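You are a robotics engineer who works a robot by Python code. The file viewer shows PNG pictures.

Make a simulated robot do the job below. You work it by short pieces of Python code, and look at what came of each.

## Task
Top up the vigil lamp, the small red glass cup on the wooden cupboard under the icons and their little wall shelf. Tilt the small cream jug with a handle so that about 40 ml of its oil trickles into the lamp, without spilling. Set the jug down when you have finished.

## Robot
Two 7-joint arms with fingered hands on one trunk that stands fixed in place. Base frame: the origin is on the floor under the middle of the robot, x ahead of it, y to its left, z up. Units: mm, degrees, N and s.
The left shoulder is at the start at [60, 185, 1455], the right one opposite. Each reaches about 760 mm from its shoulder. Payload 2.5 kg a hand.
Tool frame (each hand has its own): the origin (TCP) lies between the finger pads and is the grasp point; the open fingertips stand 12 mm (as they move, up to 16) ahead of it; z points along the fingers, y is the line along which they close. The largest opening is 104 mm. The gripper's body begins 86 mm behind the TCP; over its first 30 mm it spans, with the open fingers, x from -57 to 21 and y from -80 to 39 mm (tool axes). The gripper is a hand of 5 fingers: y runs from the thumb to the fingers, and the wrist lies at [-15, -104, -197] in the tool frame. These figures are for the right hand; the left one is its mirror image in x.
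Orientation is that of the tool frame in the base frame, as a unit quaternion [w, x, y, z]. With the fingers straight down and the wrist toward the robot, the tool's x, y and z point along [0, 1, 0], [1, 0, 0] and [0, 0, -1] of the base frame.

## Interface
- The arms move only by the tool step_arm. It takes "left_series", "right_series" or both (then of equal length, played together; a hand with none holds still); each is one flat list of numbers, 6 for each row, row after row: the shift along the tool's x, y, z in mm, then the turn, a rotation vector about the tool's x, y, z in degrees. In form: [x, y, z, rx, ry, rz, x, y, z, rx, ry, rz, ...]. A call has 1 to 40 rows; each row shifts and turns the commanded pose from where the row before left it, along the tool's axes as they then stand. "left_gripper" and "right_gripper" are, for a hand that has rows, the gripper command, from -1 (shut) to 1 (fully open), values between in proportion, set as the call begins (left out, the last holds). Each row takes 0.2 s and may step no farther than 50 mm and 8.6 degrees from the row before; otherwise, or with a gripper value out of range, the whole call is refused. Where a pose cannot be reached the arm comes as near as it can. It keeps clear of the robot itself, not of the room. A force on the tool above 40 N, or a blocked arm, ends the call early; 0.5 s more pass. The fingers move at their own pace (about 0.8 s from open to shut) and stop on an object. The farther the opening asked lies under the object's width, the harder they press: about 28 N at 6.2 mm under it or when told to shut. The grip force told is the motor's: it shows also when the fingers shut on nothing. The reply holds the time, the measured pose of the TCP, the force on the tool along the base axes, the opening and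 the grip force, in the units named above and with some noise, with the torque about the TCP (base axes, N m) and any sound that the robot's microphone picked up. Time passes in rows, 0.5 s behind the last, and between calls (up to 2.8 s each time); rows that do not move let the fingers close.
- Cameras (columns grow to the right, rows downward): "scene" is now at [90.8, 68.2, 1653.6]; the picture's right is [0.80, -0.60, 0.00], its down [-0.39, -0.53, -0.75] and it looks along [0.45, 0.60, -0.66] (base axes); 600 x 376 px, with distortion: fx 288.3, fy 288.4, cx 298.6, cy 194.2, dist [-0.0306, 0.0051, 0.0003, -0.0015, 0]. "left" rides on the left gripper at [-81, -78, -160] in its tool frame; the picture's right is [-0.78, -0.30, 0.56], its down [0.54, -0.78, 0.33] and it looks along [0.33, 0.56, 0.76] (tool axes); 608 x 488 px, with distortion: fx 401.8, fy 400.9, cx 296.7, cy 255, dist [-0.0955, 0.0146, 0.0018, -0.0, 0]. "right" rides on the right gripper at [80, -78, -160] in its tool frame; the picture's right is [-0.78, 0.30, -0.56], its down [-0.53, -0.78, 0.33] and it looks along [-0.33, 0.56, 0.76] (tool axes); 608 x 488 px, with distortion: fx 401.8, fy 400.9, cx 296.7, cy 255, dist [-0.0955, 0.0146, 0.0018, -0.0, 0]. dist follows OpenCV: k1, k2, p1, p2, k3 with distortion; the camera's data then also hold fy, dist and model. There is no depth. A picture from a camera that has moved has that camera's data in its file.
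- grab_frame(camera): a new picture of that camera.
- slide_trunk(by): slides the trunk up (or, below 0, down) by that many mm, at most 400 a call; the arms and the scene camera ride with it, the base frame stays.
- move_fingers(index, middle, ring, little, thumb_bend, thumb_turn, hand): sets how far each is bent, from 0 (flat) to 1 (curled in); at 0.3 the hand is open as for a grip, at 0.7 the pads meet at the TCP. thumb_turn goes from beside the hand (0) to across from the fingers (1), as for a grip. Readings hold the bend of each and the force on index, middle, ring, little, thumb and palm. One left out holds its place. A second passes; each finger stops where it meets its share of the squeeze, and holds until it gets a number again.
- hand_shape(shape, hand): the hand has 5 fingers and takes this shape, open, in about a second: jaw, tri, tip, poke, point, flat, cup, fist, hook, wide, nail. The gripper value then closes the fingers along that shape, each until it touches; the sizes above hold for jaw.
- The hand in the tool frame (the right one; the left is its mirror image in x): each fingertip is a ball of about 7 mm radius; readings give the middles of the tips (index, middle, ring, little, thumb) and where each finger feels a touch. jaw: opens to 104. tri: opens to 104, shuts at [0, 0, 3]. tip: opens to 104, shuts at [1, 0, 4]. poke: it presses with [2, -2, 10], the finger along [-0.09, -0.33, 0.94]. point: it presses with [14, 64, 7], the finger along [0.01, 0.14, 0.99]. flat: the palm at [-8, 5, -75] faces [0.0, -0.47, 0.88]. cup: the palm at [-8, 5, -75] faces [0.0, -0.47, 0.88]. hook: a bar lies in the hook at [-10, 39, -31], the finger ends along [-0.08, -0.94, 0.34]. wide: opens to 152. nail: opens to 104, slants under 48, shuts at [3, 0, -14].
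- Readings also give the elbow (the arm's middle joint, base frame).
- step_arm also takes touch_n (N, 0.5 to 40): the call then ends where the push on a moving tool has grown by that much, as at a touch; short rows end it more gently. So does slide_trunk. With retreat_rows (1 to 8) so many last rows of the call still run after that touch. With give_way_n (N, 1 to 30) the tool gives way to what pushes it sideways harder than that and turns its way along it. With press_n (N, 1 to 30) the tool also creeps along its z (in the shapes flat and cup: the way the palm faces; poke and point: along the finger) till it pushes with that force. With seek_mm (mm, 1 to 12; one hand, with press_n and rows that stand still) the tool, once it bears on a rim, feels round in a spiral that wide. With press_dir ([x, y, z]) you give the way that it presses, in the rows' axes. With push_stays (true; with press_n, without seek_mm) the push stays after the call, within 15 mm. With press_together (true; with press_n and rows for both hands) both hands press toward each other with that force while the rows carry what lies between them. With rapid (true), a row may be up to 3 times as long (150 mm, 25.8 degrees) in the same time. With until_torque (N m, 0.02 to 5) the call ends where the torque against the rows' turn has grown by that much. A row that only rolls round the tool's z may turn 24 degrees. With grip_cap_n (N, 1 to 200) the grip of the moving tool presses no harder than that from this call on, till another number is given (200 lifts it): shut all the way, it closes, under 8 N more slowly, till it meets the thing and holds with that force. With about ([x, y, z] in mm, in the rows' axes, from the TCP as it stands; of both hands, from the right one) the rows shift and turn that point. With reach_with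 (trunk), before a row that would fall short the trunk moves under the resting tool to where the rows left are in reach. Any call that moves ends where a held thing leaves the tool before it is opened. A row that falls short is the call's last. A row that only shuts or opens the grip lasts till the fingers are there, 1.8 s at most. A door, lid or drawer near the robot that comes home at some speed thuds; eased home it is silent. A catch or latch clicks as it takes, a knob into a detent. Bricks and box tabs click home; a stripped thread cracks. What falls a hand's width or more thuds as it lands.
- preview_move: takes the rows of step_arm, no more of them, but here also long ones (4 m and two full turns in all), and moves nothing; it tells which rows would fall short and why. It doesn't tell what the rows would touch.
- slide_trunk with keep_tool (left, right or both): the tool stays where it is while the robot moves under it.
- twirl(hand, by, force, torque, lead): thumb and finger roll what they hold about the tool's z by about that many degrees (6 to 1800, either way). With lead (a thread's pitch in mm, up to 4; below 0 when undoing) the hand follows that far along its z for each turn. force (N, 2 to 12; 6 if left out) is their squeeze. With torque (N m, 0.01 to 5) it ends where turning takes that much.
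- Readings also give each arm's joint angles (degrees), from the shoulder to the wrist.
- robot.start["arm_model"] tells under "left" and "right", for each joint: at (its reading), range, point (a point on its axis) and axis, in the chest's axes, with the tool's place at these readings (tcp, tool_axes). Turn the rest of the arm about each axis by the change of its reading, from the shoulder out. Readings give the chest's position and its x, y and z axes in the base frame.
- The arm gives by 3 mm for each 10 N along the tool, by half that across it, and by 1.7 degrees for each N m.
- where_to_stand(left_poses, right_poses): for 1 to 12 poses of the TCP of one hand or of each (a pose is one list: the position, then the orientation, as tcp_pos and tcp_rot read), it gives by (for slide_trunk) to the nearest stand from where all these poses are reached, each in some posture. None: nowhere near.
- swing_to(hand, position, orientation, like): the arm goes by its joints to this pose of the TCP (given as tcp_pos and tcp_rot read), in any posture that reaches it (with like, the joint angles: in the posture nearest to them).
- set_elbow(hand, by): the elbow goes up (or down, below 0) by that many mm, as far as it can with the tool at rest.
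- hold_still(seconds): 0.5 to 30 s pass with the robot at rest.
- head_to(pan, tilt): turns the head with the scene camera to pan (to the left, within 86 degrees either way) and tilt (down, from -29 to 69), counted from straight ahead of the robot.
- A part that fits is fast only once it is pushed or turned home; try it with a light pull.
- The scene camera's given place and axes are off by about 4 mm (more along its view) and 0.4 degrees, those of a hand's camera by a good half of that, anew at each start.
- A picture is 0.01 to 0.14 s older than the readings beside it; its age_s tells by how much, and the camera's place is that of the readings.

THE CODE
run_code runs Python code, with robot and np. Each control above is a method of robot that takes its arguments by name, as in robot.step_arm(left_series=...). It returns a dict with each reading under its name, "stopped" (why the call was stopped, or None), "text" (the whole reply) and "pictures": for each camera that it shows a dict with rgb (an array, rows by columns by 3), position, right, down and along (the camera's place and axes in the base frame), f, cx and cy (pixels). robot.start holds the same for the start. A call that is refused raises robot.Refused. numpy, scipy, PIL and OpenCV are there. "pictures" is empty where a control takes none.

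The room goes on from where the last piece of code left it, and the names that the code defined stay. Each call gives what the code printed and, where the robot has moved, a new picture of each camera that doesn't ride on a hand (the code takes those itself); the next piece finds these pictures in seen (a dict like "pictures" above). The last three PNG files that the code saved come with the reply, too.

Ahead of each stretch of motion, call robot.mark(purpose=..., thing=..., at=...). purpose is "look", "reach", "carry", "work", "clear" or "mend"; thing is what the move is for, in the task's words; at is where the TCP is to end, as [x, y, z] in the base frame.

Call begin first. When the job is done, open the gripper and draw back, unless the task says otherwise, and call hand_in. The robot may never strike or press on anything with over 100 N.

Request:
begin()

```text
The code runs in /workdir/runs/start0.
t: 0.0
left_tcp_pos: [323.7, 345.1, 1556.1]
left_tcp_rot: [0.0, 0.706, 0.708, 0.0]
left_wrist_force: [0.5, 0.4, -0.2]
left_moment: [-0.02, 0.0, -0.03]
left_width: 103.8
left_grip_force: 0.1
left_shape: jaw
left_bend: [0.3, 0.3, 0.3, 0.3, 0.3, 0.97]
left_finger forces: [0.0, 0.0, 0.0, 0.0, 0.1, 0.1]
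left_fingertips: [[-6.0, 58.1, 2.8], [10.8, 58.3, 3.6], [28.0, 60.2, 0.1], [42.8, 57.2, -18.8], [0.5, -58.6, 1.9]]
left_joint angles: [-0.8, 107.5, 56.5, 97.1, 106.4, -105.0, 22.4]
left_elbow: [69.7, 437.2, 1552.7]
right_tcp_pos: [442.0, 24.9, 1477.5]
right_tcp_rot: [-0.001, 0.707, 0.707, 0.0]
right_wrist_force: [0.3, 0.4, -0.4]
right_moment: [-0.03, 0.01, 0.02]
right_width: 103.7
right_grip_force: 0.0
right_shape: jaw
right_bend: [0.3, 0.3, 0.3, 0.3, 0.3, 0.97]
right_finger forces: [0.1, 0.0, 0.0, 0.1, 0.0, 0.1]
right_fingertips: [[6.2, 58.2, 2.7], [-11.1, 59.5, 3.8], [-28.3, 59.4, 0.3], [-42.9, 56.3, -19.8], [-0.7, -58.4, 1.9]]
right_joint angles: [118.0, 13.6, -76.7, 89.4, -99.0, 101.0, -106.1]
right_elbow: [294.7, -228.1, 1587.6]
trunk travel left (down, up): [-850.0, 90.0]
chest position: [-0.2, -0.9, 1454.6]
chest axes: [[1.0, 0.0, 0.0], [0.0, 1.0, 0.0], [0.0, 0.0, 1.0]]
head pan, tilt: [53.3, 41.3]
at 0 s; pictures: scene
```

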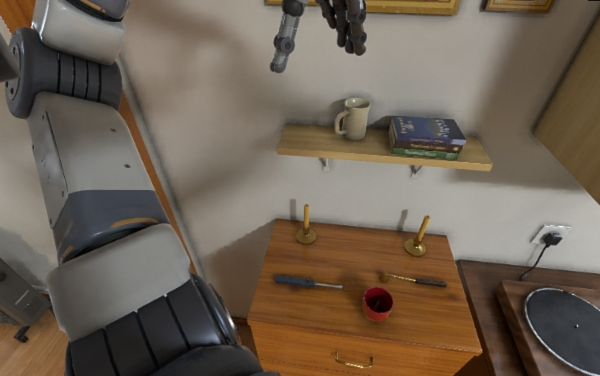

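```python
from PIL import Image
import cv2, json
print(robot.start.keys())
print(robot.start['arm_model'])
def save(p,name,scale=2,crop=None):
    im=Image.fromarray(p['rgb'])
    if crop: im=im.crop(crop)
    im=im.resize((int(im.width*scale),int(im.height*scale)),Image.BICUBIC)
    im.save(name)
def cam(c):
    r=robot.grab_frame(camera=c)
    return r['pictures'][c]
S0=cam('scene');L0=cam('left');R0=cam('right')
for p in (S0,L0,R0): print({k:v for k,v in p.items() if k!='rgb'})
save(S0,'s.png',2.5);save(L0,'l.png',2);save(R0,'r.png',2)
```

```text
dict_keys(['stopped', 'text', 't', 'left_tcp_pos', 'left_tcp_rot', 'left_wrist_force', 'left_moment', 'left_width', 'left_grip_force', 'left_shape', 'left_bend', 'left_finger forces', 'left_fingertips', 'left_joint angles', 'left_elbow', 'right_tcp_pos', 'right_tcp_rot', 'right_wrist_force', 'right_moment', 'right_width', 'right_grip_force', 'right_shape', 'right_bend', 'right_finger forces', 'right_fingertips', 'right_joint angles', 'right_elbow', 'trunk travel left (down, up)', 'chest position', 'chest axes', 'head pan, tilt', 'pictures', 'arm_model'])
{'left': {'at': [-0.77, 107.52, 56.53, 97.08, 106.36, -105.02, 22.42], 'range': [[-66.0, 170.0], [-23.0, 147.0], [-147.0, 147.0], [2.0, 144.0], [-164.0, 164.0], [-115.0, 115.0], [-172.0, 172.0]], 'point': [[60.0, 126.2, 0.0], [60.0, 185.0, 0.0], [60.3, 262.2, 24.4], [72.3, 437.5, 97.0], [120.1, 425.3, 166.9], [218.7, 360.4, 298.6], [251.8, 360.4, 254.7]], 'axis': [[0.0, -1.0, 0.0], [0.9999, 0.0, -0.0133], [-0.004, -0.9536, -0.3009], [0.8271, 0.166, -0.537], [-0.5573, 0.3666, -0.745], [-0.3033, -0.9251, -0.2284], [-0.6021, 0.0002, 0.7984]], 'slides': [False, False, False, False, False, False, False], 'tcp': [323.2, 345.3, 101.4], 'tool_axes': [[-0.0014, 1.0, -0.0013], [1.0,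 0.0014, 0.0003], [0.0003, -0.0013, -1.0]]}, 'right': {'at': [117.96, 13.59, -76.66, 89.39, -99.05, 100.98, -106.09], 'range': [[-66.0, 170.0], [-23.0, 147.0], [-147.0, 147.0], [2.0, 144.0], [-164.0, 164.0], [-115.0, 115.0], [-172.0, 172.0]], 'point': [[60.0, -126.2, 0.0], [60.0, -185.0, 0.0], [129.5, -204.0, 36.9], [293.6, -229.6, 129.3], [319.4, -156.0, 164.6], [337.6, 10.8, 220.4], [370.6, 10.8, 176.5]], 'axis': [[0.0, -1.0, 0.0], [0.4689, 0.0, -0.8833], [0.8585, -0.235, 0.4557], [-0.5041, -0.2243, 0.834], [0.1029, 0.9432, 0.3159], [-0.7675, 0.2773, -0.5779], [0.6015, 0.0, -0.7989]], 'slides': [False, False, False, False, False, False, False], 'tcp': [441.9, 25.8, 23.2], 'tool_axes': [[0.0001, 1.0, 0.0001], [1.0, -0.0001, -0.0004], [-0.0004, 0.0001, -1.0]]}}
{'position': array([  90.8,   68.2, 1653.6]), 'right': array([ 0.8023, -0.5969,  0.    ]), 'down': array([-0.394 , -0.5295, -0.7513]), 'along': array([ 0.4485,  0.6028, -0.66  ]), 'f': 288.3, 'cx': 298.6, 'cy': 194.2, 'fy': 288.4, 'dist': array([-0.0306,  0.0051,  0.0003, -0.0015,  0.    ]), 'model': 'radial', 'age_s': 0.041}
{'position': array([ 246.7,  264.2, 1716.4]), 'right': array([-0.2957, -0.7766, -0.5563]), 'down': array([-0.777 ,  0.5343, -0.3329]), 'along': array([ 0.5558,  0.3337, -0.7614]), 'f': 401.8, 'cx': 296.7, 'cy': 255.0, 'fy': 400.9, 'dist': array([-0.0955,  0.0146,  0.0018, -0.    ,  0.    ]), 'model': 'radial', 'age_s': 0.044}
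{'position': array([ 363.8,  105.9, 1638.8]), 'right': array([ 0.2956, -0.7767,  0.5562]), 'down': array([-0.7774, -0.534 , -0.3324]), 'along': array([ 0.5552, -0.3341, -0.7616]), 'f': 401.8, 'cx': 296.7, 'cy': 255.0, 'fy': 400.9, 'dist': array([-0.0955,  0.0146,  0.0018, -0.    ,  0.    ]), 'model': 'radial', 'age_s': 0.043}
at 0 s; pictures: s.png, l.png, r.png
```

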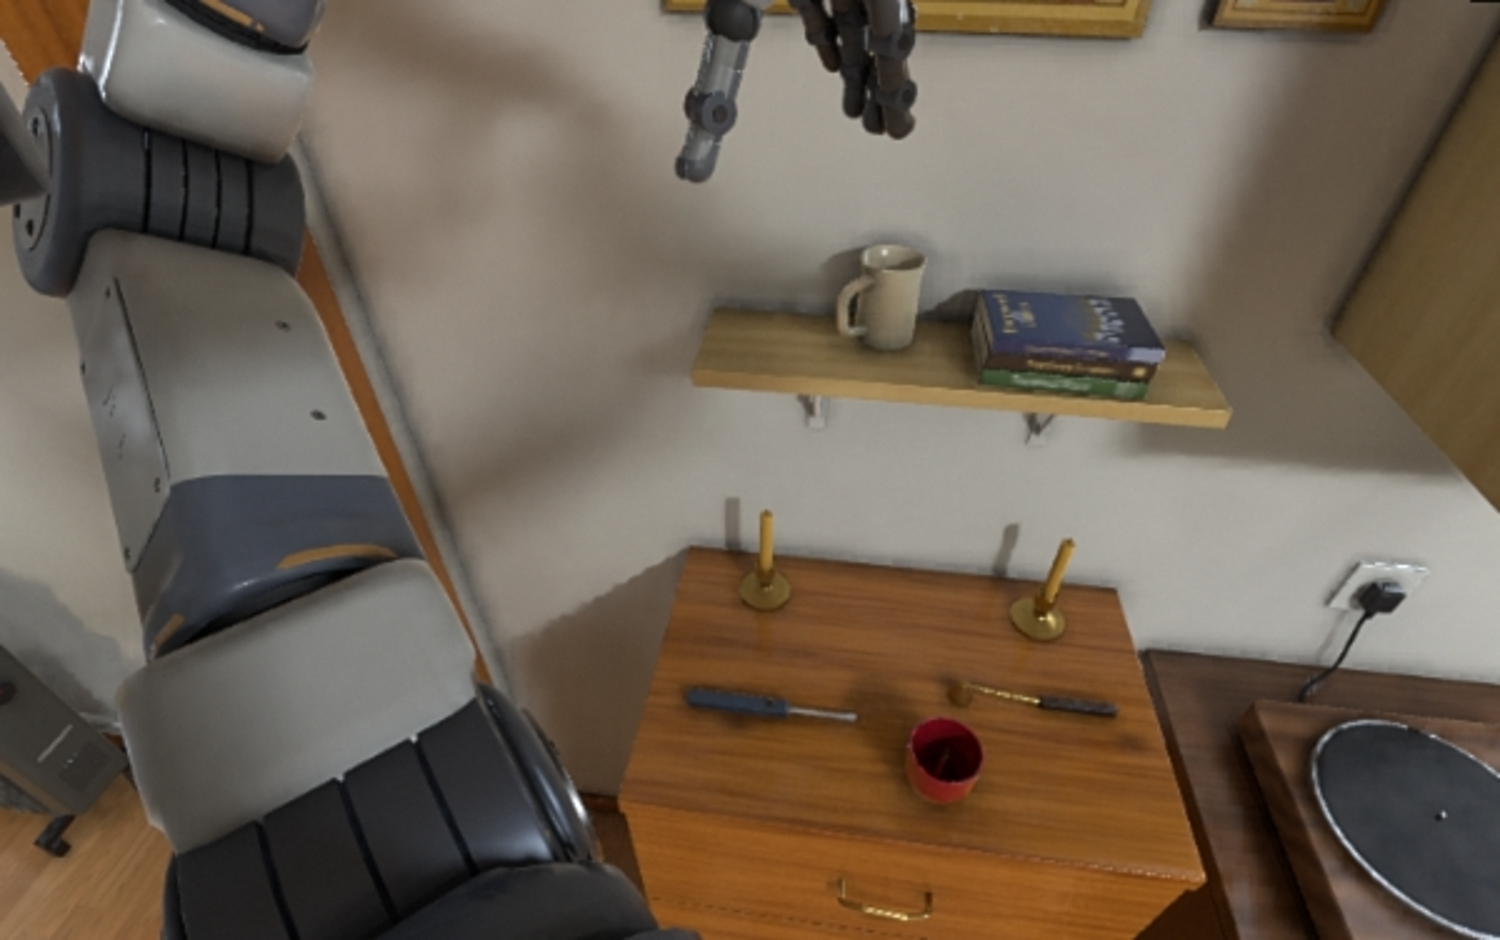

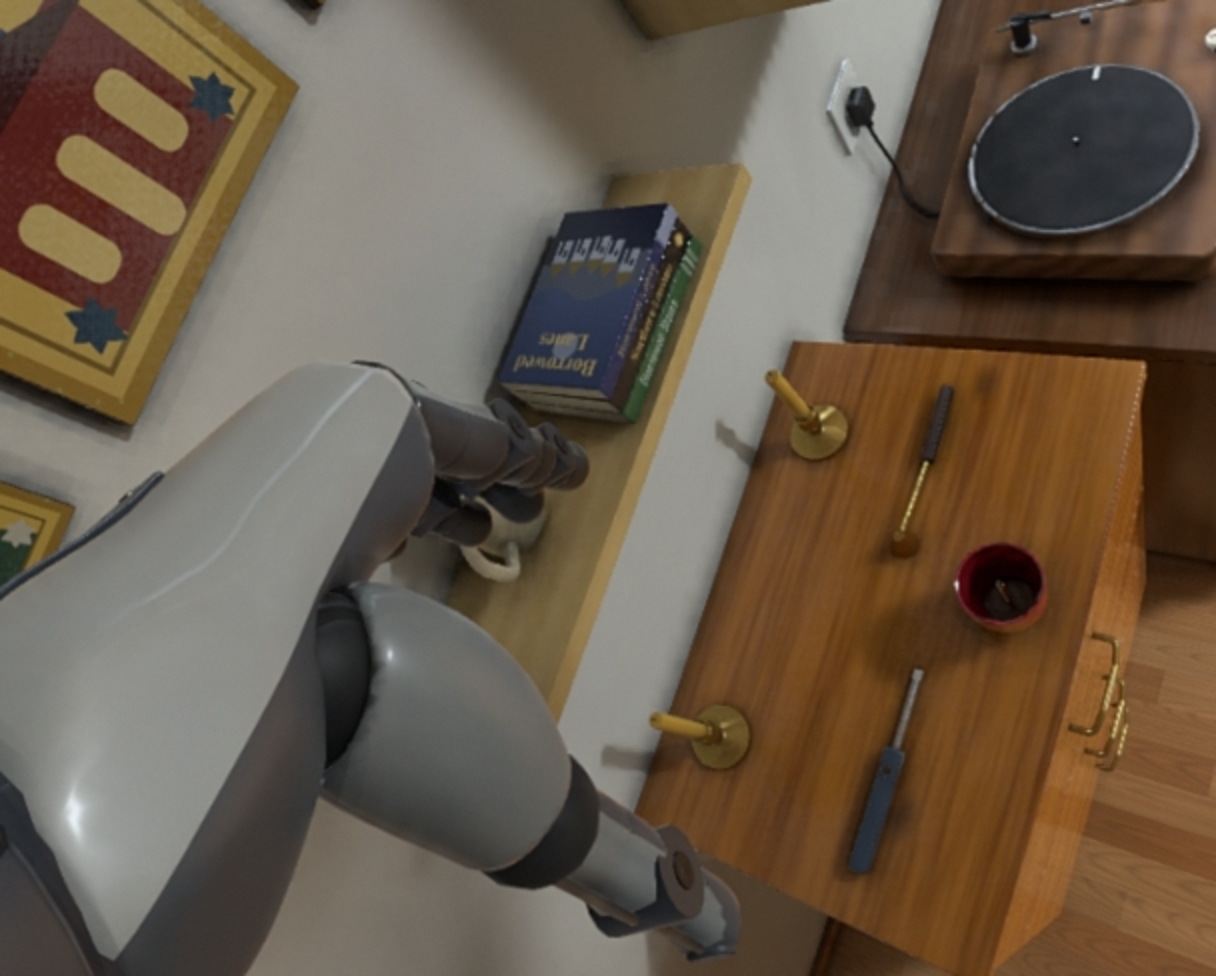

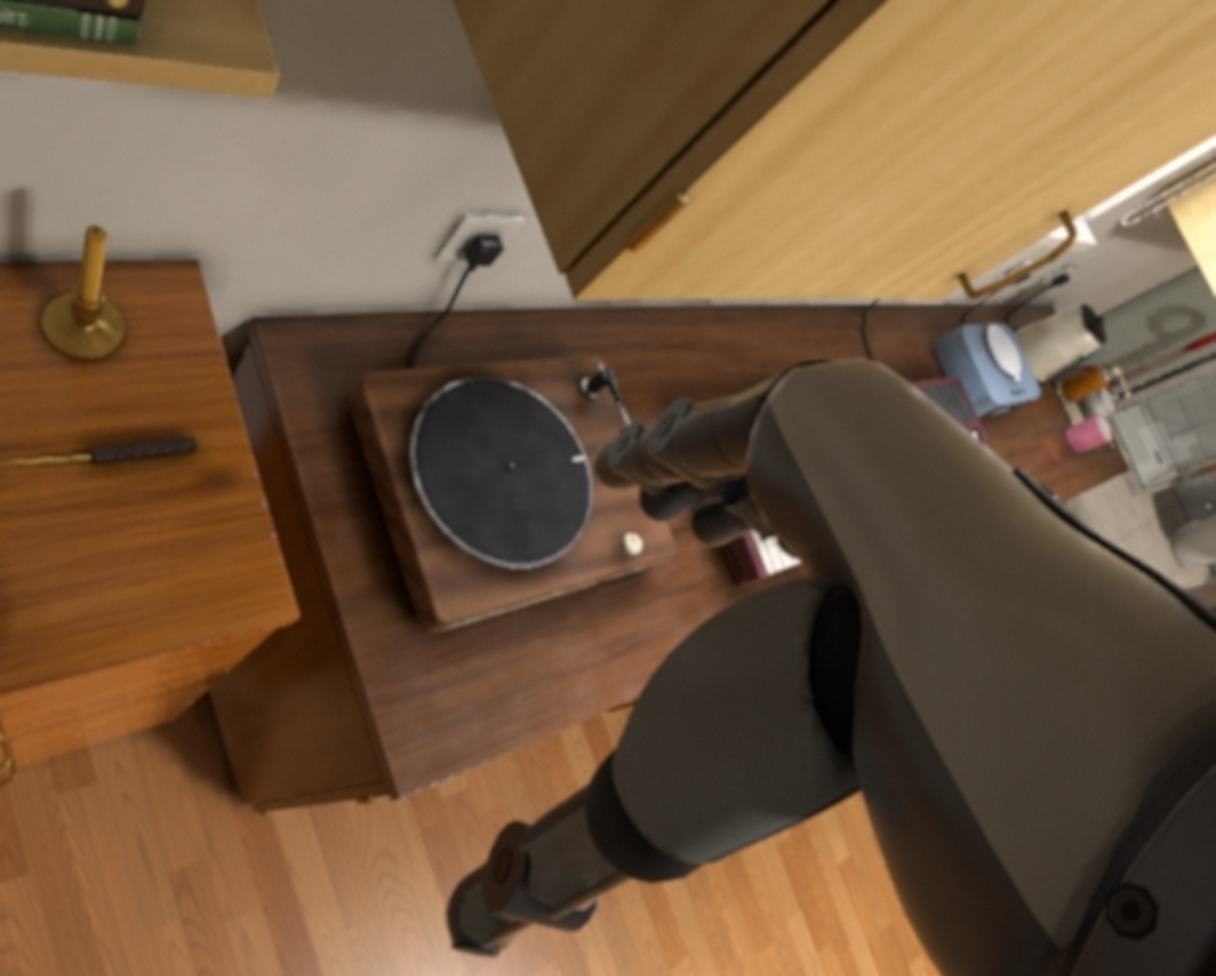

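```python
from scipy.spatial.transform import Rotation as Rot
def Kd(p): return np.array([[p['f'],0,p['cx']],[0,p['fy'],p['cy']],[0,0,1.]]),np.array(p['dist'],float)
def ray(p,u,v):
    K,d=Kd(p)
    x,y=cv2.undistortPointsIter(np.array([[[u,v]]],float),K,d,None,None,(3,100,1e-9))[0,0]
    r=x*np.array(p['right'])+y*np.array(p['down'])+np.array(p['along'])
    return np.array(p['position'],float),r/np.linalg.norm(r)
def proj(p,P):
    P=np.atleast_2d(P).astype(float)-p['position']
    c=np.stack([P@p['right'],P@p['down'],P@p['along']],1)
    K,d=Kd(p)
    return cv2.projectPoints(c,np.zeros(3),np.zeros(3),K,d)[0][:,0]
def tri(*obs):
    A=np.zeros((3,3));b=np.zeros(3);rs=[]
    for p,u,v in obs:
        o,r=ray(p,u,v);M=np.eye(3)-np.outer(r,r);A+=M;b+=M@o;rs.append((o,M))
    X=np.linalg.solve(A,b)
    return X.round(1),[round(float(np.linalg.norm(M@(X-o))),1) for o,M in rs]
def onz(p,u,v,z):
    o,r=ray(p,u,v);return o+r*(z-o[2])/r[2]
def avg(c,n=6):
    ps=[cam(c) for i in range(n)]
    p=dict(ps[-1]);p['rgb']=np.mean([q['rgb'] for q in ps],0).round().astype(np.uint8)
    for k in('position','right','down','along'): p[k]=np.mean([q[k] for q in ps],0)
    return p
from PIL import ImageDraw
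def zoom(p,name,box,s=8,pts=None,gamma=1,grid=10):
    a=p['rgb']
    if gamma!=1: a=(255*(a/255.)**gamma).astype(np.uint8)
    im=Image.fromarray(a).crop(box);im=im.resize((im.width*s,im.height*s),Image.BICUBIC)
    d=ImageDraw.Draw(im)
    for u in range((box[0]//grid+1)*grid,box[2],grid):
        x=(u-box[0]+.5)*s;d.line([x,0,x,8],fill=(0,255,0));d.text((x+2,8),str(u),fill=(0,255,0))
    for v in range((box[1]//grid+1)*grid,box[3],grid):
        y=(v-box[1]+.5)*s;d.line([0,y,8,y],fill=(0,255,0));d.text((10,y-4),str(v),fill=(0,255,0))
    if pts is not None:
        for u,v in pts:
            x=(u-box[0]+.5)*s;y=(v-box[1]+.5)*s;d.ellipse([x-1.5,y-1.5,x+1.5,y+1.5],fill=(0,255,255))
    im.save(name)
S0=avg('scene');L0=avg('left');R0=avg('right')
zoom(S0,'a.png',(320,85,400,155),12)
zoom(S0,'b.png',(345,270,415,335),12,gamma=.6)
zoom(L0,'c.png',(460,255,540,330),12,gamma=.6)
```

```text
at 0 s; pictures: a.png, b.png, c.png
```

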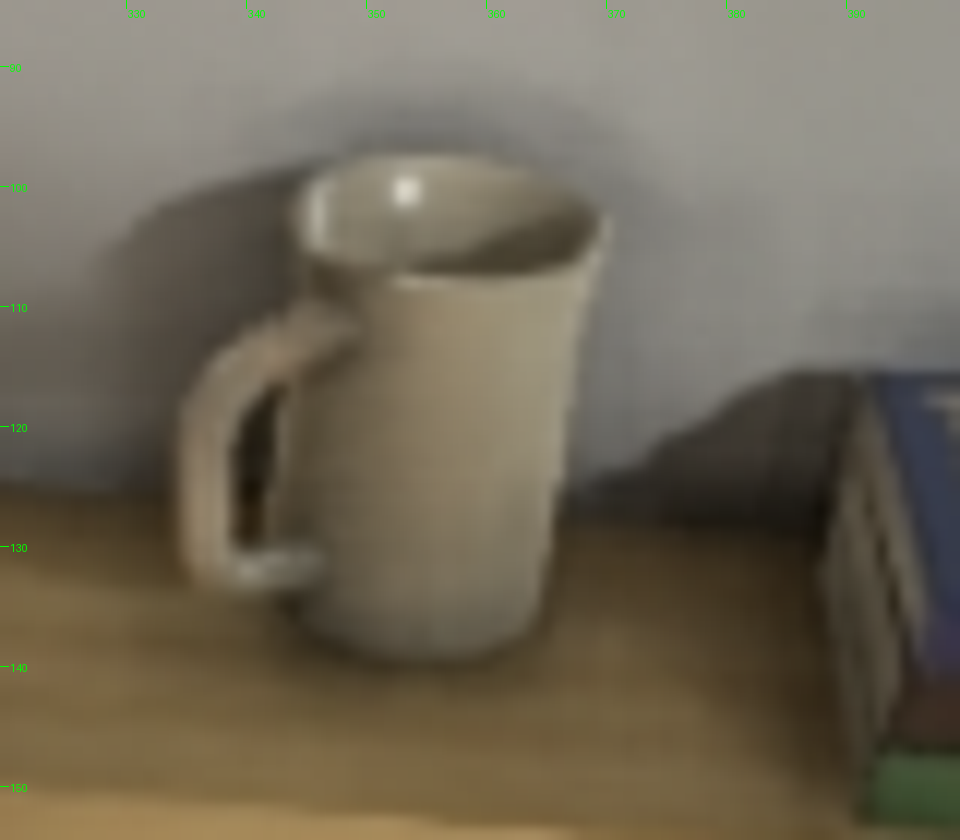

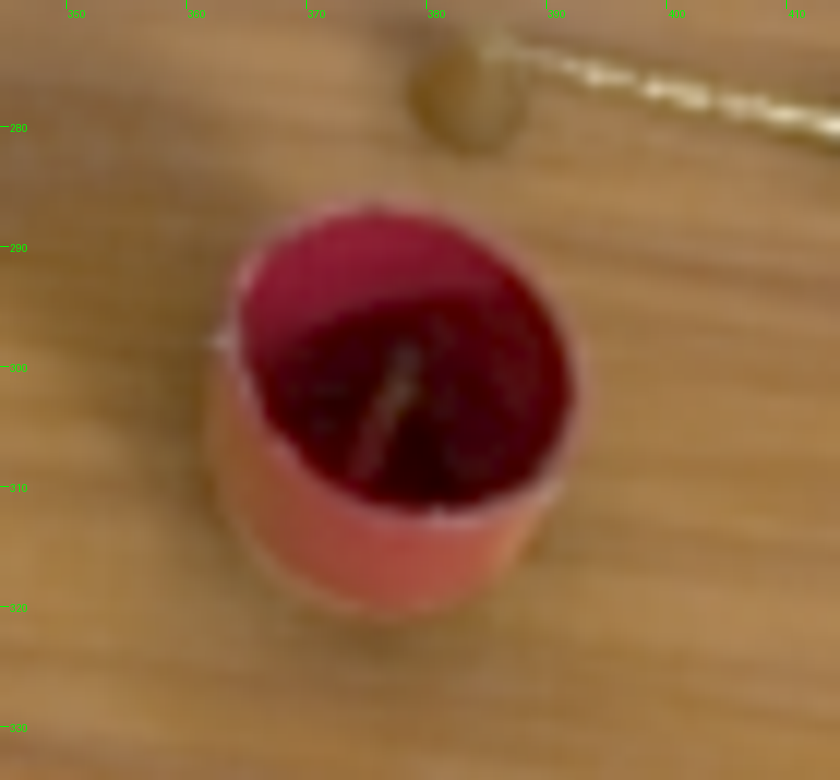

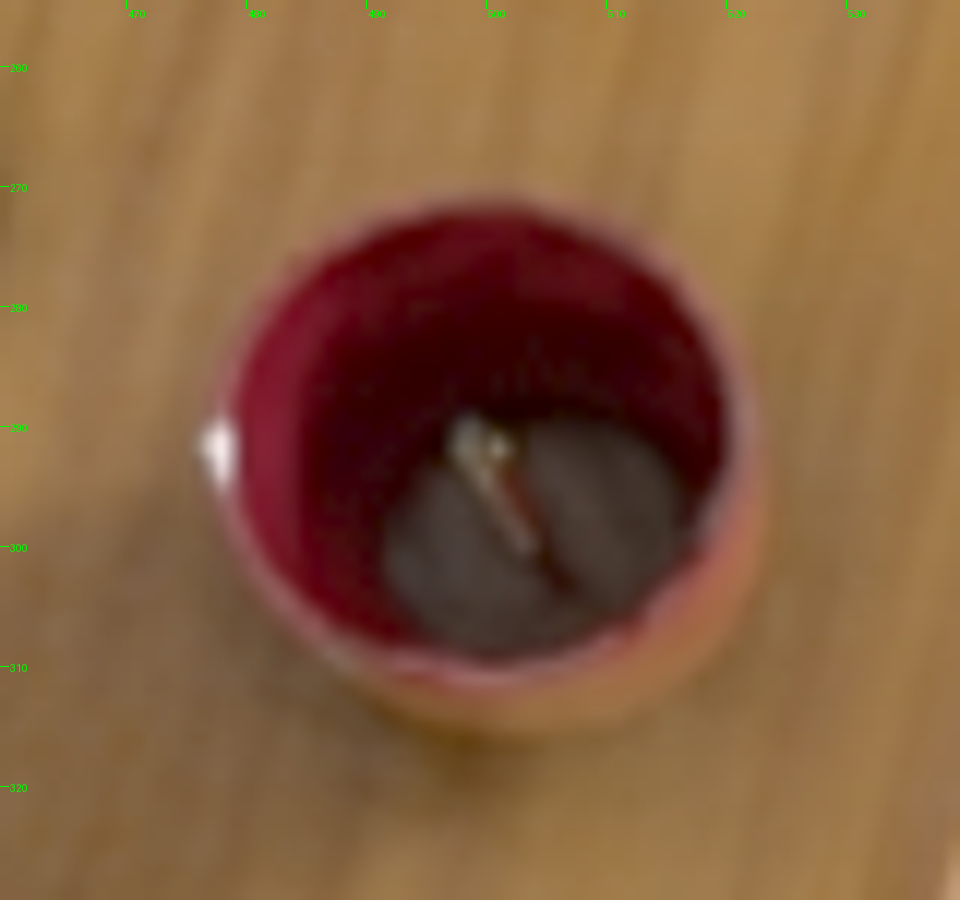

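```python
s=lambda x,y:(S0,x/2.5-.3,y/2.5-.3)
l=lambda x,y:(L0,x/2-.25,y/2-.25)
r_=lambda x,y:(R0,x/2-.25,y/2-.25)
print('cup back right',tri(s(1116,589),l(794,342),r_(197,261)))
print('cup front right',tri(s(1204,880),l(1145,362),r_(300,617)))
print('cup front left',tri(s(619,800),l(995,972)))
print('cup back left',tri(s(690,547),l(636,815)))
print('shelf front right top',tri(s(1231,409),l(741,164),r_(279,70)))
print('shelf front right bot',tri(s(1226,428),l(751,178),r_(273,96)))
print('shelf back right top',tri(s(1190,342),l(612,177)))
print('candle R top',tri(s(1068,542),l(773,377),r_(96,231)))
print('candle L top',tri(s(767,513),l(657,720)))
print('lamp rim c',tri((S0,378.3,299.3),(L0,499.7,291)))
print('wick',tri((S0,378.5,299),(L0,498.5,290.5)))
print('book top FL',tri(s(993,347),l(600,392)))
print('book top BL',tri(s(980,291),l(502,381)))
print('book top FR',tri(s(1165,348),l(668,203)))
print('lighter',tri(s(687,696),l(858,870)),tri(s(856,717),l(918,670)))
print('snuffer',tri(s(1116,712),l(947,387),r_(196,445)),tri(s(960,693),l(905,543)))
print('icon br',tri(s(1143,38),l(299,87)))
print('wallcab corner',tri(s(1332,332),l(652,39)))
zoom(L0,'c.png',(210,230,300,310),10,gamma=.8)
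```

```text
cup back right (array([880.5, 287.1, 901. ]), [5.3, 1.4, 4.3])
cup front right (array([615.3,  16.2, 896.7]), [4.0, 1.0, 3.6])
cup front left (array([195.9, 428.3, 901.5]), [5.2, 5.2])
cup back left (array([467.5, 718.3, 877.7]), [0.6, 0.6])
shelf front right top (array([ 758.5,  234.3, 1281.7]), [3.3, 0.8, 2.7])
shelf front right bot (array([ 762.6,  232.8, 1259.6]), [4.6, 1.3, 3.5])
shelf back right top (array([ 874.4,  326.9, 1265.7]), [1.7, 1.7])
candle R top (array([ 745.3,  319.5, 1049. ]), [4.0, 0.6, 3.5])
candle L top (array([ 497.6,  576.8, 1037.7]), [1.8, 1.8])
lamp rim c (array([480.5, 249. , 959.6]), [2.0, 2.0])
wick (array([483.4, 250.2, 956.2]), [2.0, 2.0])
book top FL (array([ 629.4,  405.9, 1307.2]), [0.6, 0.6])
book top BL (array([ 684.2,  469.8, 1323.1]), [0.1, 0.1])
book top FR (array([ 720.5,  293.3, 1327.9]), [1.1, 1.1])
lighter (array([320.7, 500.5, 892.3]), [1.1, 1.1]) (array([464.4, 358.7, 891.4]), [1.9, 1.9])
snuffer (array([707.3, 178.4, 903.7]), [5.4, 2.4, 4.6]) (array([584.9, 304.9, 895.9]), [1.6, 1.6])
icon br (array([ 761.6,  421.1, 1546.4]), [1.0, 1.0])
wallcab corner (array([ 951. ,  228.2, 1298.2]), [0.8, 0.8])
at 0 s; pictures: c.png
```

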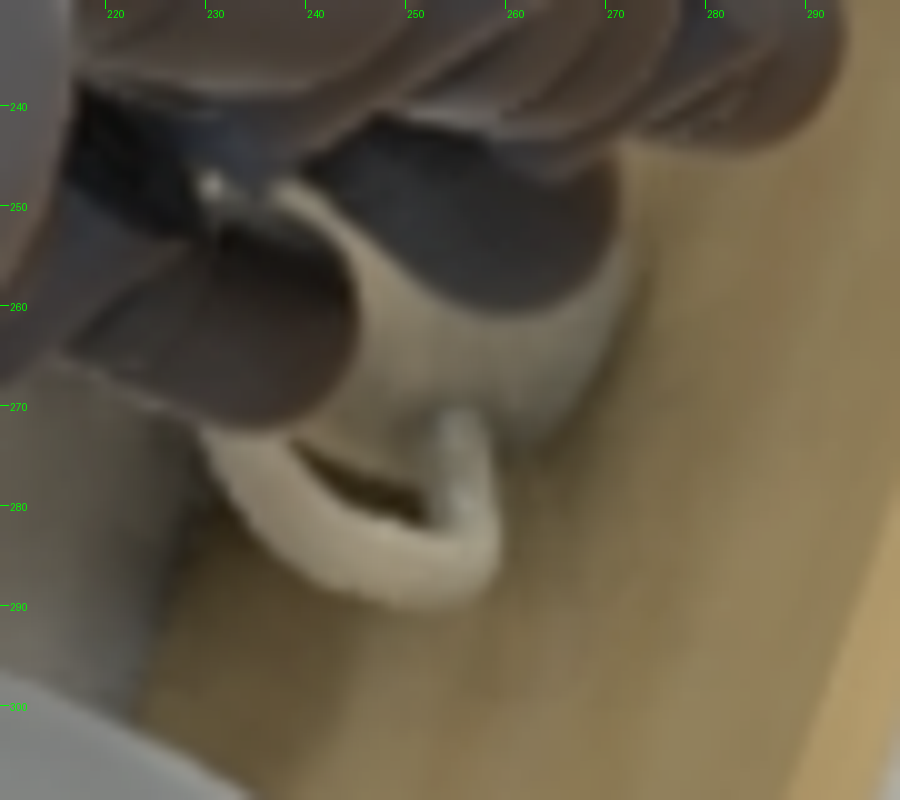

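```python
print('handle low attach',tri((S0,345.5,131.5),(L0,255,271)))
print('handle low corner',tri((S0,337.5,131.5),(L0,255.5,286)))
for z in (1265,1275,1285):
    b=onz(S0,354.3,133.7,z); print(z,'base',b.round(1), 'w',np.linalg.norm(onz(S0,343.3,133,z)-onz(S0,365,134,z)))
    o,r=ray(S0,356.3,102.3); t=np.dot((b-o)[:2],r[:2])/np.dot(r[:2],r[:2]); top=o+t*r; print(' top',top.round(1))
    print(' spout',onz(S0,370,102.5,top[2]).round(1),'rim left',onz(S0,344.3,102,top[2]).round(1),'near',onz(S0,357,107.8,top[2]).round(1),'far',onz(S0,355,97.3,top[2]).round(1))
    n=np.array([.722,.692,0])
    for nm,(p,u,v) in dict(FL=s(692,370),FR=s(1231,409),BL=s(714,310),BR=s(1190,342),lFR=l(741,164),lBR=l(612,177),lF=l(549,700),lB=l(455,580)).items():
        P=onz(p,u,v,z);print('  ',nm,P.round(0),round(P@n,1))
    print('  jug n',b@n)
```

```text
handle low attach (array([ 577.2,  522.8, 1290.5]), [0.6, 0.6])
handle low corner (array([ 547.7,  522.8, 1300.1]), [1.2, 1.2])
1265 base [ 622.8  531.6 1265. ] w 58.209200753645305
 top [ 618.9  536.  1352.8]
 spout [ 645.9  514.9 1352.8] rim left [ 595.8  555.  1352.8] near [ 597.3  512.3 1352.8] far [ 638.5  560.  1352.8]
   FL [ 416.  598. 1265.] 713.8
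   FR [ 789.  238. 1265.] 734.7
   BL [ 506.  689. 1265.] 841.6
   BR [ 879.  327. 1265.] 860.8
   lFR [ 777.  234. 1265.] 723.1
   lBR [ 873.  328. 1265.] 857.3
   lF [ 463.  545. 1265.] 711.8
   lB [ 598.  599. 1265.] 846.1
  jug n 817.5057425662321
1275 base [ 609.1  519.7 1275. ] w 56.71127999312926
 top [ 605.3  524.  1360.6]
 spout [ 631.6  503.4 1360.6] rim left [ 582.8  542.5 1360.6] near [ 584.3  500.9 1360.6] far [ 624.4  547.3 1360.6]
   FL [ 407.  584. 1275.] 698.3
   FR [ 771.  234. 1275.] 718.7
   BL [ 495.  673. 1275.] 822.8
   BR [ 859.  320. 1275.] 841.6
   lFR [ 766.  235. 1275.] 715.1
   lBR [ 859.  326. 1275.] 846.3
   lF [ 458.  539. 1275.] 704.0
   lB [ 590.  592. 1275.] 835.4
  jug n 799.3700312289643
1285 base [ 595.4  507.8 1285. ] w 55.2133592326135
 top [ 591.7  511.9 1368.3]
 spout [ 617.4  491.9 1368.3] rim left [ 569.8  530.  1368.3] near [ 571.2  489.5 1368.3] far [ 610.3  534.7 1368.3]
   FL [ 399.  570. 1285.] 682.8
   FR [ 753.  230. 1285.] 702.7
   BL [ 484.  657. 1285.] 804.1
   BR [ 838.  314. 1285.] 822.3
   lFR [ 754.  235. 1285.] 707.0
   lBR [ 845.  325. 1285.] 835.3
   lF [ 454.  533. 1285.] 696.3
   lB [ 582.  584. 1285.] 824.6
  jug n 781.2343198916964
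at 0 s; pictures: none, as the robot has not moved
```

```python
from scipy.spatial.transform import Slerp
from scipy.optimize import least_squares
AM=robot.start['arm_model']['left']
def q2R(q): return Rot.from_quat([q[1],q[2],q[3],q[0]]).as_matrix()
def R2q(R):
    q=Rot.from_matrix(R).as_quat();return [float(q[3]),float(q[0]),float(q[1]),float(q[2])]
def HR(psi,phi):
    a,b=np.radians([psi,phi])
    z=np.array([np.cos(b)*np.cos(a),np.cos(b)*np.sin(a),-np.sin(b)]);y=np.array([-np.sin(a),np.cos(a),0])
    return np.stack([np.cross(y,z),y,z],1)
def fk(q,chest=(0,0,1455)):
    R=np.eye(3);t=np.zeros(3);pts=[]
    for i in range(7):
        P=np.array(AM['point'][i]);ax=np.array(AM['axis'][i]);ax=ax/np.linalg.norm(ax)
        pts.append(R@P+t+chest)
        Ri=Rot.from_rotvec(ax*np.radians(q[i]-AM['at'][i])).as_matrix()
        t=t+R@(P-Ri@P);R=R@Ri
    return R@np.array(AM['tcp'])+t+chest,R@np.array(AM['tool_axes']).T,np.array(pts)
lo,hi=np.array(AM['range']).T
def ik(p,R,q0,chest=(0,0,1455),w=.02):
    def f(q):
        P,Q,_=fk(q,np.array(chest));return np.r_[P-p,200*Rot.from_matrix(Q.T@R).as_rotvec(),w*(q-q0)]
    r=least_squares(f,np.clip(q0,lo+1,hi-1),bounds=(lo,hi));return r.x,np.linalg.norm(r.fun[:6])
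def rows_from(poses,p0,R0):
    out=[];p,R=p0,R0
    for P,Q in poses:
        out+=list(R.T@(P-p))+list(np.degrees(Rot.from_matrix(R.T@Q).as_rotvec()));p,R=P,Q
    return [float(x) for x in out]
def ease(n,a=.25):
    t=(np.arange(n)+.5)/n;v=np.minimum(1,np.minimum(t,1-t)/a+.1);return np.cumsum(v)/v.sum()
def line(p0,R0,p1,R1,n):
    sl=Slerp([0,1],Rot.from_matrix([R0,R1]))
    return [(p0+(p1-p0)*t,sl(min(t,1)).as_matrix()) for t in ease(n)]
cp=np.array(robot.start['left_tcp_pos']);cR=q2R(robot.start['left_tcp_rot'])
print(fk(AM['at'])[:2])
J=np.array([604,520,1277.]);G=J+[0,0,55];RG=HR(20,20)
pre=G-135*RG[:,2]+[0,0,15]
path=line(cp,cR,pre,RG,22)
q=np.array(AM['at'])
for P,Q in path[1::2]+[(G,RG)]:
    q,e=ik(P,Q,q);c=P+Q@[-81,-78,-160]
    pc=dict(L0);pc.update(position=c,right=Q@[-.78,-.3,.56],down=Q@[.54,-.78,.33],along=Q@[.33,.56,.76])
    top=J+[0,0,87];d=c-top
    print(P.round(0),q.round(0),round(e,1),'elb',fk(q)[2][3].round(0),'jug px',proj(pc,top).round(0),'elev',round(np.degrees(np.arcsin(d[2]/np.linalg.norm(d)))),round(np.linalg.norm(d)))
print(robot.preview_move(left_series=rows_from(path+line(pre,RG,G,RG,6),cp,cR))['text'])
```

```text
(array([ 323.2,  345.3, 1556.4]), array([[-1.4e-03,  1.0e+00,  3.0e-04],
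       [ 1.0e+00,  1.4e-03, -1.3e-03],
       [-1.3e-03,  3.0e-04, -1.0e+00]]))
[ 329.  349. 1551.] [  -0.  105.   56.   99.  104. -104.   26.] 0.0 elb [  71.  441. 1542.] jug px [[226. 233.]] elev 39 556
[ 341.  359. 1539.] [   1.   99.   56.  104.   97. -102.   33.] 0.0 elb [  70.  449. 1516.] jug px [[245. 227.]] elev 38 538
[ 358.  373. 1521.] [  1.  91.  56. 112.  87. -99.  43.] 0.0 elb [  71.  455. 1477.] jug px [[274. 223.]] elev 37 510
[ 377.  388. 1502.] [ -0.  83.  56. 119.  75. -96.  54.] 0.0 elb [  71.  455. 1438.] jug px [[304. 225.]] elev 37 482
[ 395.  403. 1484.] [ -2.  76.  54. 125.  62. -93.  66.] 0.0 elb [  70.  451. 1404.] jug px [[334. 235.]] elev 36 453
[ 413.  418. 1465.] [ -5.  71.  49. 130.  48. -90.  80.] 0.0 elb [  67.  445. 1379.] jug px [[360. 250.]] elev 35 424
[ 432.  433. 1447.] [ -6.  68.  40. 131.  32. -87.  97.] 0.0 elb [  66.  441. 1366.] jug px [[383. 271.]] elev 34 394
[ 450.  448. 1428.] [ -2.  69.  25. 130.  18. -88. 117.] 0.0 elb [  75.  440. 1365.] jug px [[401. 296.]] elev 33 364
[ 468.  463. 1410.] [ 12.  63.   7. 125.   4. -93. 128.] 0.0 elb [ 104.  427. 1341.] jug px [[413. 324.]] elev 32 335
[ 480.  472. 1398.] [ 19.  57.  -1. 120.  -5. -95. 134.] 0.0 elb [ 126.  412. 1323.] jug px [[418. 343.]] elev 32 315
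[ 485.  477. 1393.] [ 21.  55.  -3. 117.  -8. -96. 136.] 0.0 elb [ 135.  405. 1316.] jug px [[419. 352.]] elev 31 306
[ 604.  520. 1332.] [ 41.  41. -17.  76. -19. -71. 140.] 0.0 elb [ 211.  358. 1311.] jug px [[344. 292.]] elev 34 176
every row is in reach
left fingertips at the last pose, as now bent (base frame): [[589.0, 575.0, 1337.0], [584.0, 575.0, 1320.0], [575.0, 572.0, 1306.0], [554.0, 562.0, 1298.0], [626.0, 464.0, 1331.0]]
at 0 s; pictures: scene
```

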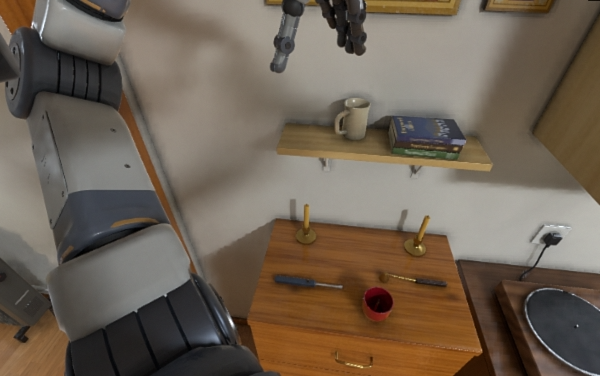

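```python
rs=[robot.grab_frame(camera='left') for i in range(20)]
print(rs[0]['text'])
print([r.get('t') for r in rs])
F=np.array([r['left_wrist_force'] for r in rs if 'left_wrist_force' in r]);print(F.mean(0),F.std(0))
```

```text
taken
[None, None, None, None, None, None, None, None, None, None, None, None, None, None, None, None, None, None, None, None]
code6:5: RuntimeWarning: Mean of empty slice.
  F=np.array([r['left_wrist_force'] for r in rs if 'left_wrist_force' in r]);print(F.mean(0),F.std(0))
numpy/_core/_methods.py:144: RuntimeWarning: invalid value encountered in scalar divide
  ret = ret.dtype.type(ret / rcount)
numpy/_core/_methods.py:222: RuntimeWarning: Degrees of freedom <= 0 for slice
  ret = _var(a, axis=axis, dtype=dtype, out=out, ddof=ddof,
numpy/_core/_methods.py:180: RuntimeWarning: invalid value encountered in divide
  arrmean = um.true_divide(arrmean, div, out=arrmean,
numpy/_core/_methods.py:214: RuntimeWarning: invalid value encountered in scalar divide
  ret = ret.dtype.type(ret / rcount)
nan nan
at 0 s; pictures: none, as the robot has not moved
```

```python
LOG=[]
def go(poses,show=True,**kw):
    global cp,cR,last
    r=robot.step_arm(left_series=rows_from(poses,cp,cR),**kw)
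    last=r;LOG.append({k:v for k,v in r.items() if k!='pictures'})
    mp=np.array(r['left_tcp_pos']);mR=q2R(r['left_tcp_rot'])
    if r['stopped']: cp,cR=mp,mR
    else: cp,cR=poses[-1][0].copy(),poses[-1][1].copy()
    if show:
        print('t',r['t'],'stopped',r['stopped'],'pos',mp,'err',(mp-cp).round(1),np.degrees(Rot.from_matrix(mR@cR.T).as_rotvec()).round(1))
        print(' F',r['left_wrist_force'],'M',r['left_moment'],'w',r['left_width'],'grip',r['left_grip_force'],'q',r['left_joint angles'])
    return r
pre=G-135*RG[:,2]+[0,0,15]
robot.mark(purpose='reach',thing='small cream jug',at=pre.round().tolist())
r=go(line(cp,cR,pre,RG,22),left_gripper=0.6)
print(r['text'])
L1=avg('left');S1=avg('scene')
save(L1,'l.png',2)
```

```text
t 4.8 stopped None pos [ 484.8  475.7 1393.3] err [ 0.  -0.9  0.1] [-0.1  0.1  0. ]
 F [0.1, -0.5, 0.4] M [-0.03, 0.02, 0.0] w 84.3 grip 0.1 q [24.2, 64.0, -11.7, 117.4, -1.2, -97.2, 145.6]
t: 4.8
left_tcp_pos: [484.8, 475.7, 1393.3]
left_tcp_rot: [0.564, -0.143, 0.808, 0.099]
left_wrist_force: [0.1, -0.5, 0.4]
left_moment: [-0.03, 0.02, 0.0]
left_width: 84.3
left_grip_force: 0.1
left_shape: jaw
left_bend: [0.38, 0.38, 0.38, 0.41, 0.38, 0.98]
left_finger forces: [0.1, 0.0, 0.0, 0.0, 0.1, 0.1]
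left_fingertips: [[-5.7, 48.9, 3.7], [10.7, 49.6, 4.2], [27.2, 49.3, 0.1], [41.9, 45.9, -14.5], [-0.2, -50.5, 3.2]]
left_joint angles: [24.2, 64.0, -11.7, 117.4, -1.2, -97.2, 145.6]
left_elbow: [129.7, 426.7, 1351.0]
right_tcp_pos: [442.1, 24.9, 1477.5]
right_tcp_rot: [-0.001, 0.707, 0.707, 0.0]
right_wrist_force: [0.7, 0.0, 0.2]
right_moment: [-0.01, 0.01, 0.04]
right_width: 103.7
right_grip_force: 0.2
right_shape: jaw
right_bend: [0.3, 0.3, 0.3, 0.3, 0.3, 0.97]
right_finger forces: [0.0, 0.0, 0.0, 0.0, 0.0, 0.0]
right_fingertips: [[6.2, 58.2, 2.7], [-11.1, 59.5, 3.8], [-28.3, 59.4, 0.3], [-42.9, 56.3, -19.8], [-0.7, -58.4, 1.9]]
right_joint angles: [118.1, 13.5, -76.6, 89.2, -99.0, 101.1, -106.2]
right_elbow: [291.6, -229.7, 1582.3]
left joints allow a turn about the tool's z of: [220.0, -60.0]
trunk travel left (down, up): [-850.0, 90.0]
chest position: [-0.0, 0.1, 1454.0]
chest axes: [[1.0, 0.0, -0.0001], [0.0, 1.0, 0.0], [0.0001, 0.0, 1.0]]
head pan, tilt: [53.3, 41.3]
at 5 s; pictures: scene, l.png
```

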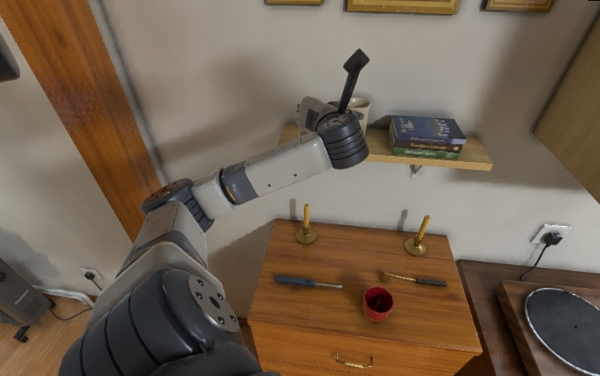

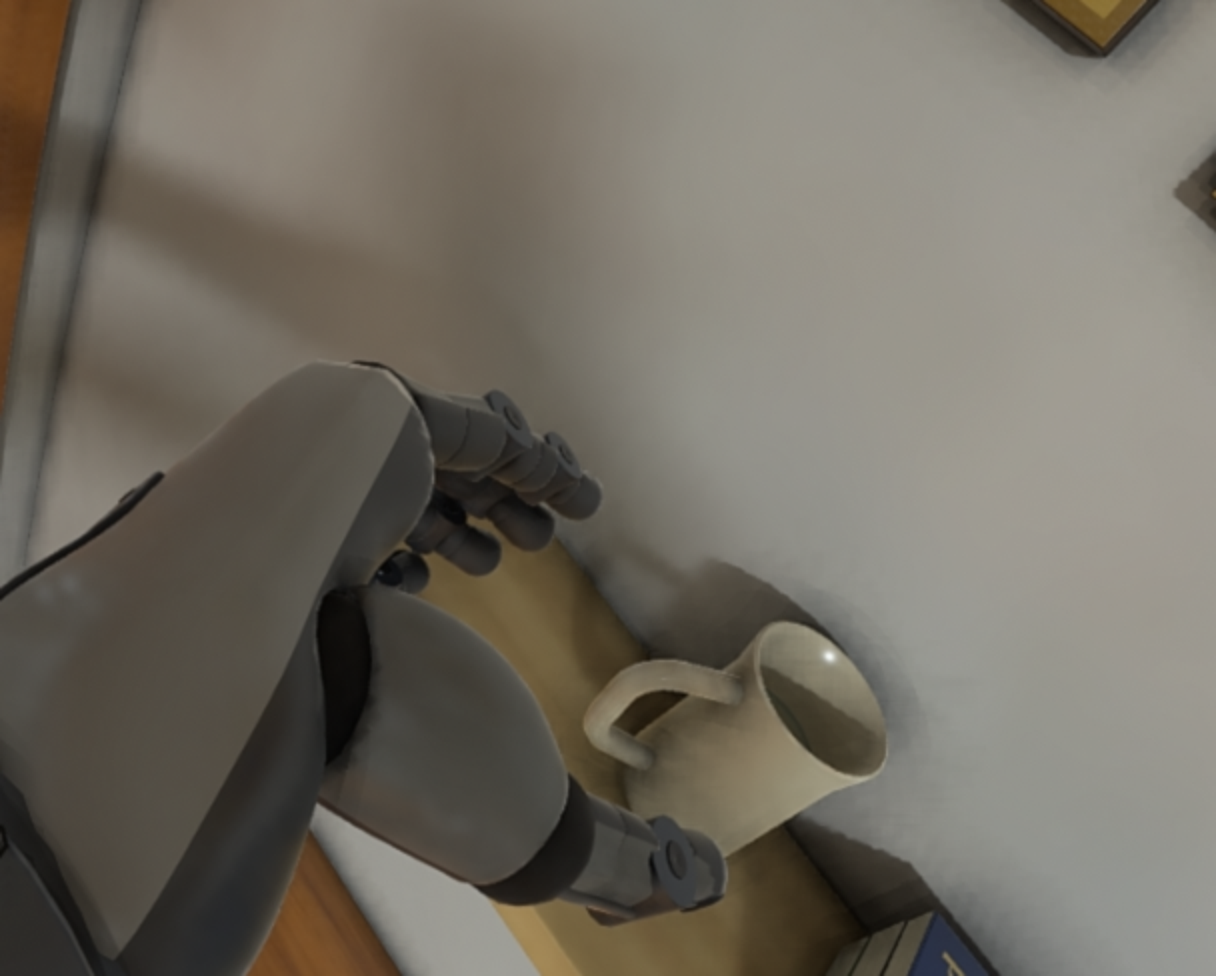

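```python
L1=avg('left',12)
zoom(L1,'a.png',(280,295,460,445),7,gamma=.8)
zoom(L1,'b.png',(365,300,455,400),11,gamma=.7)
```

```text
at 5 s; pictures: a.png, b.png
```

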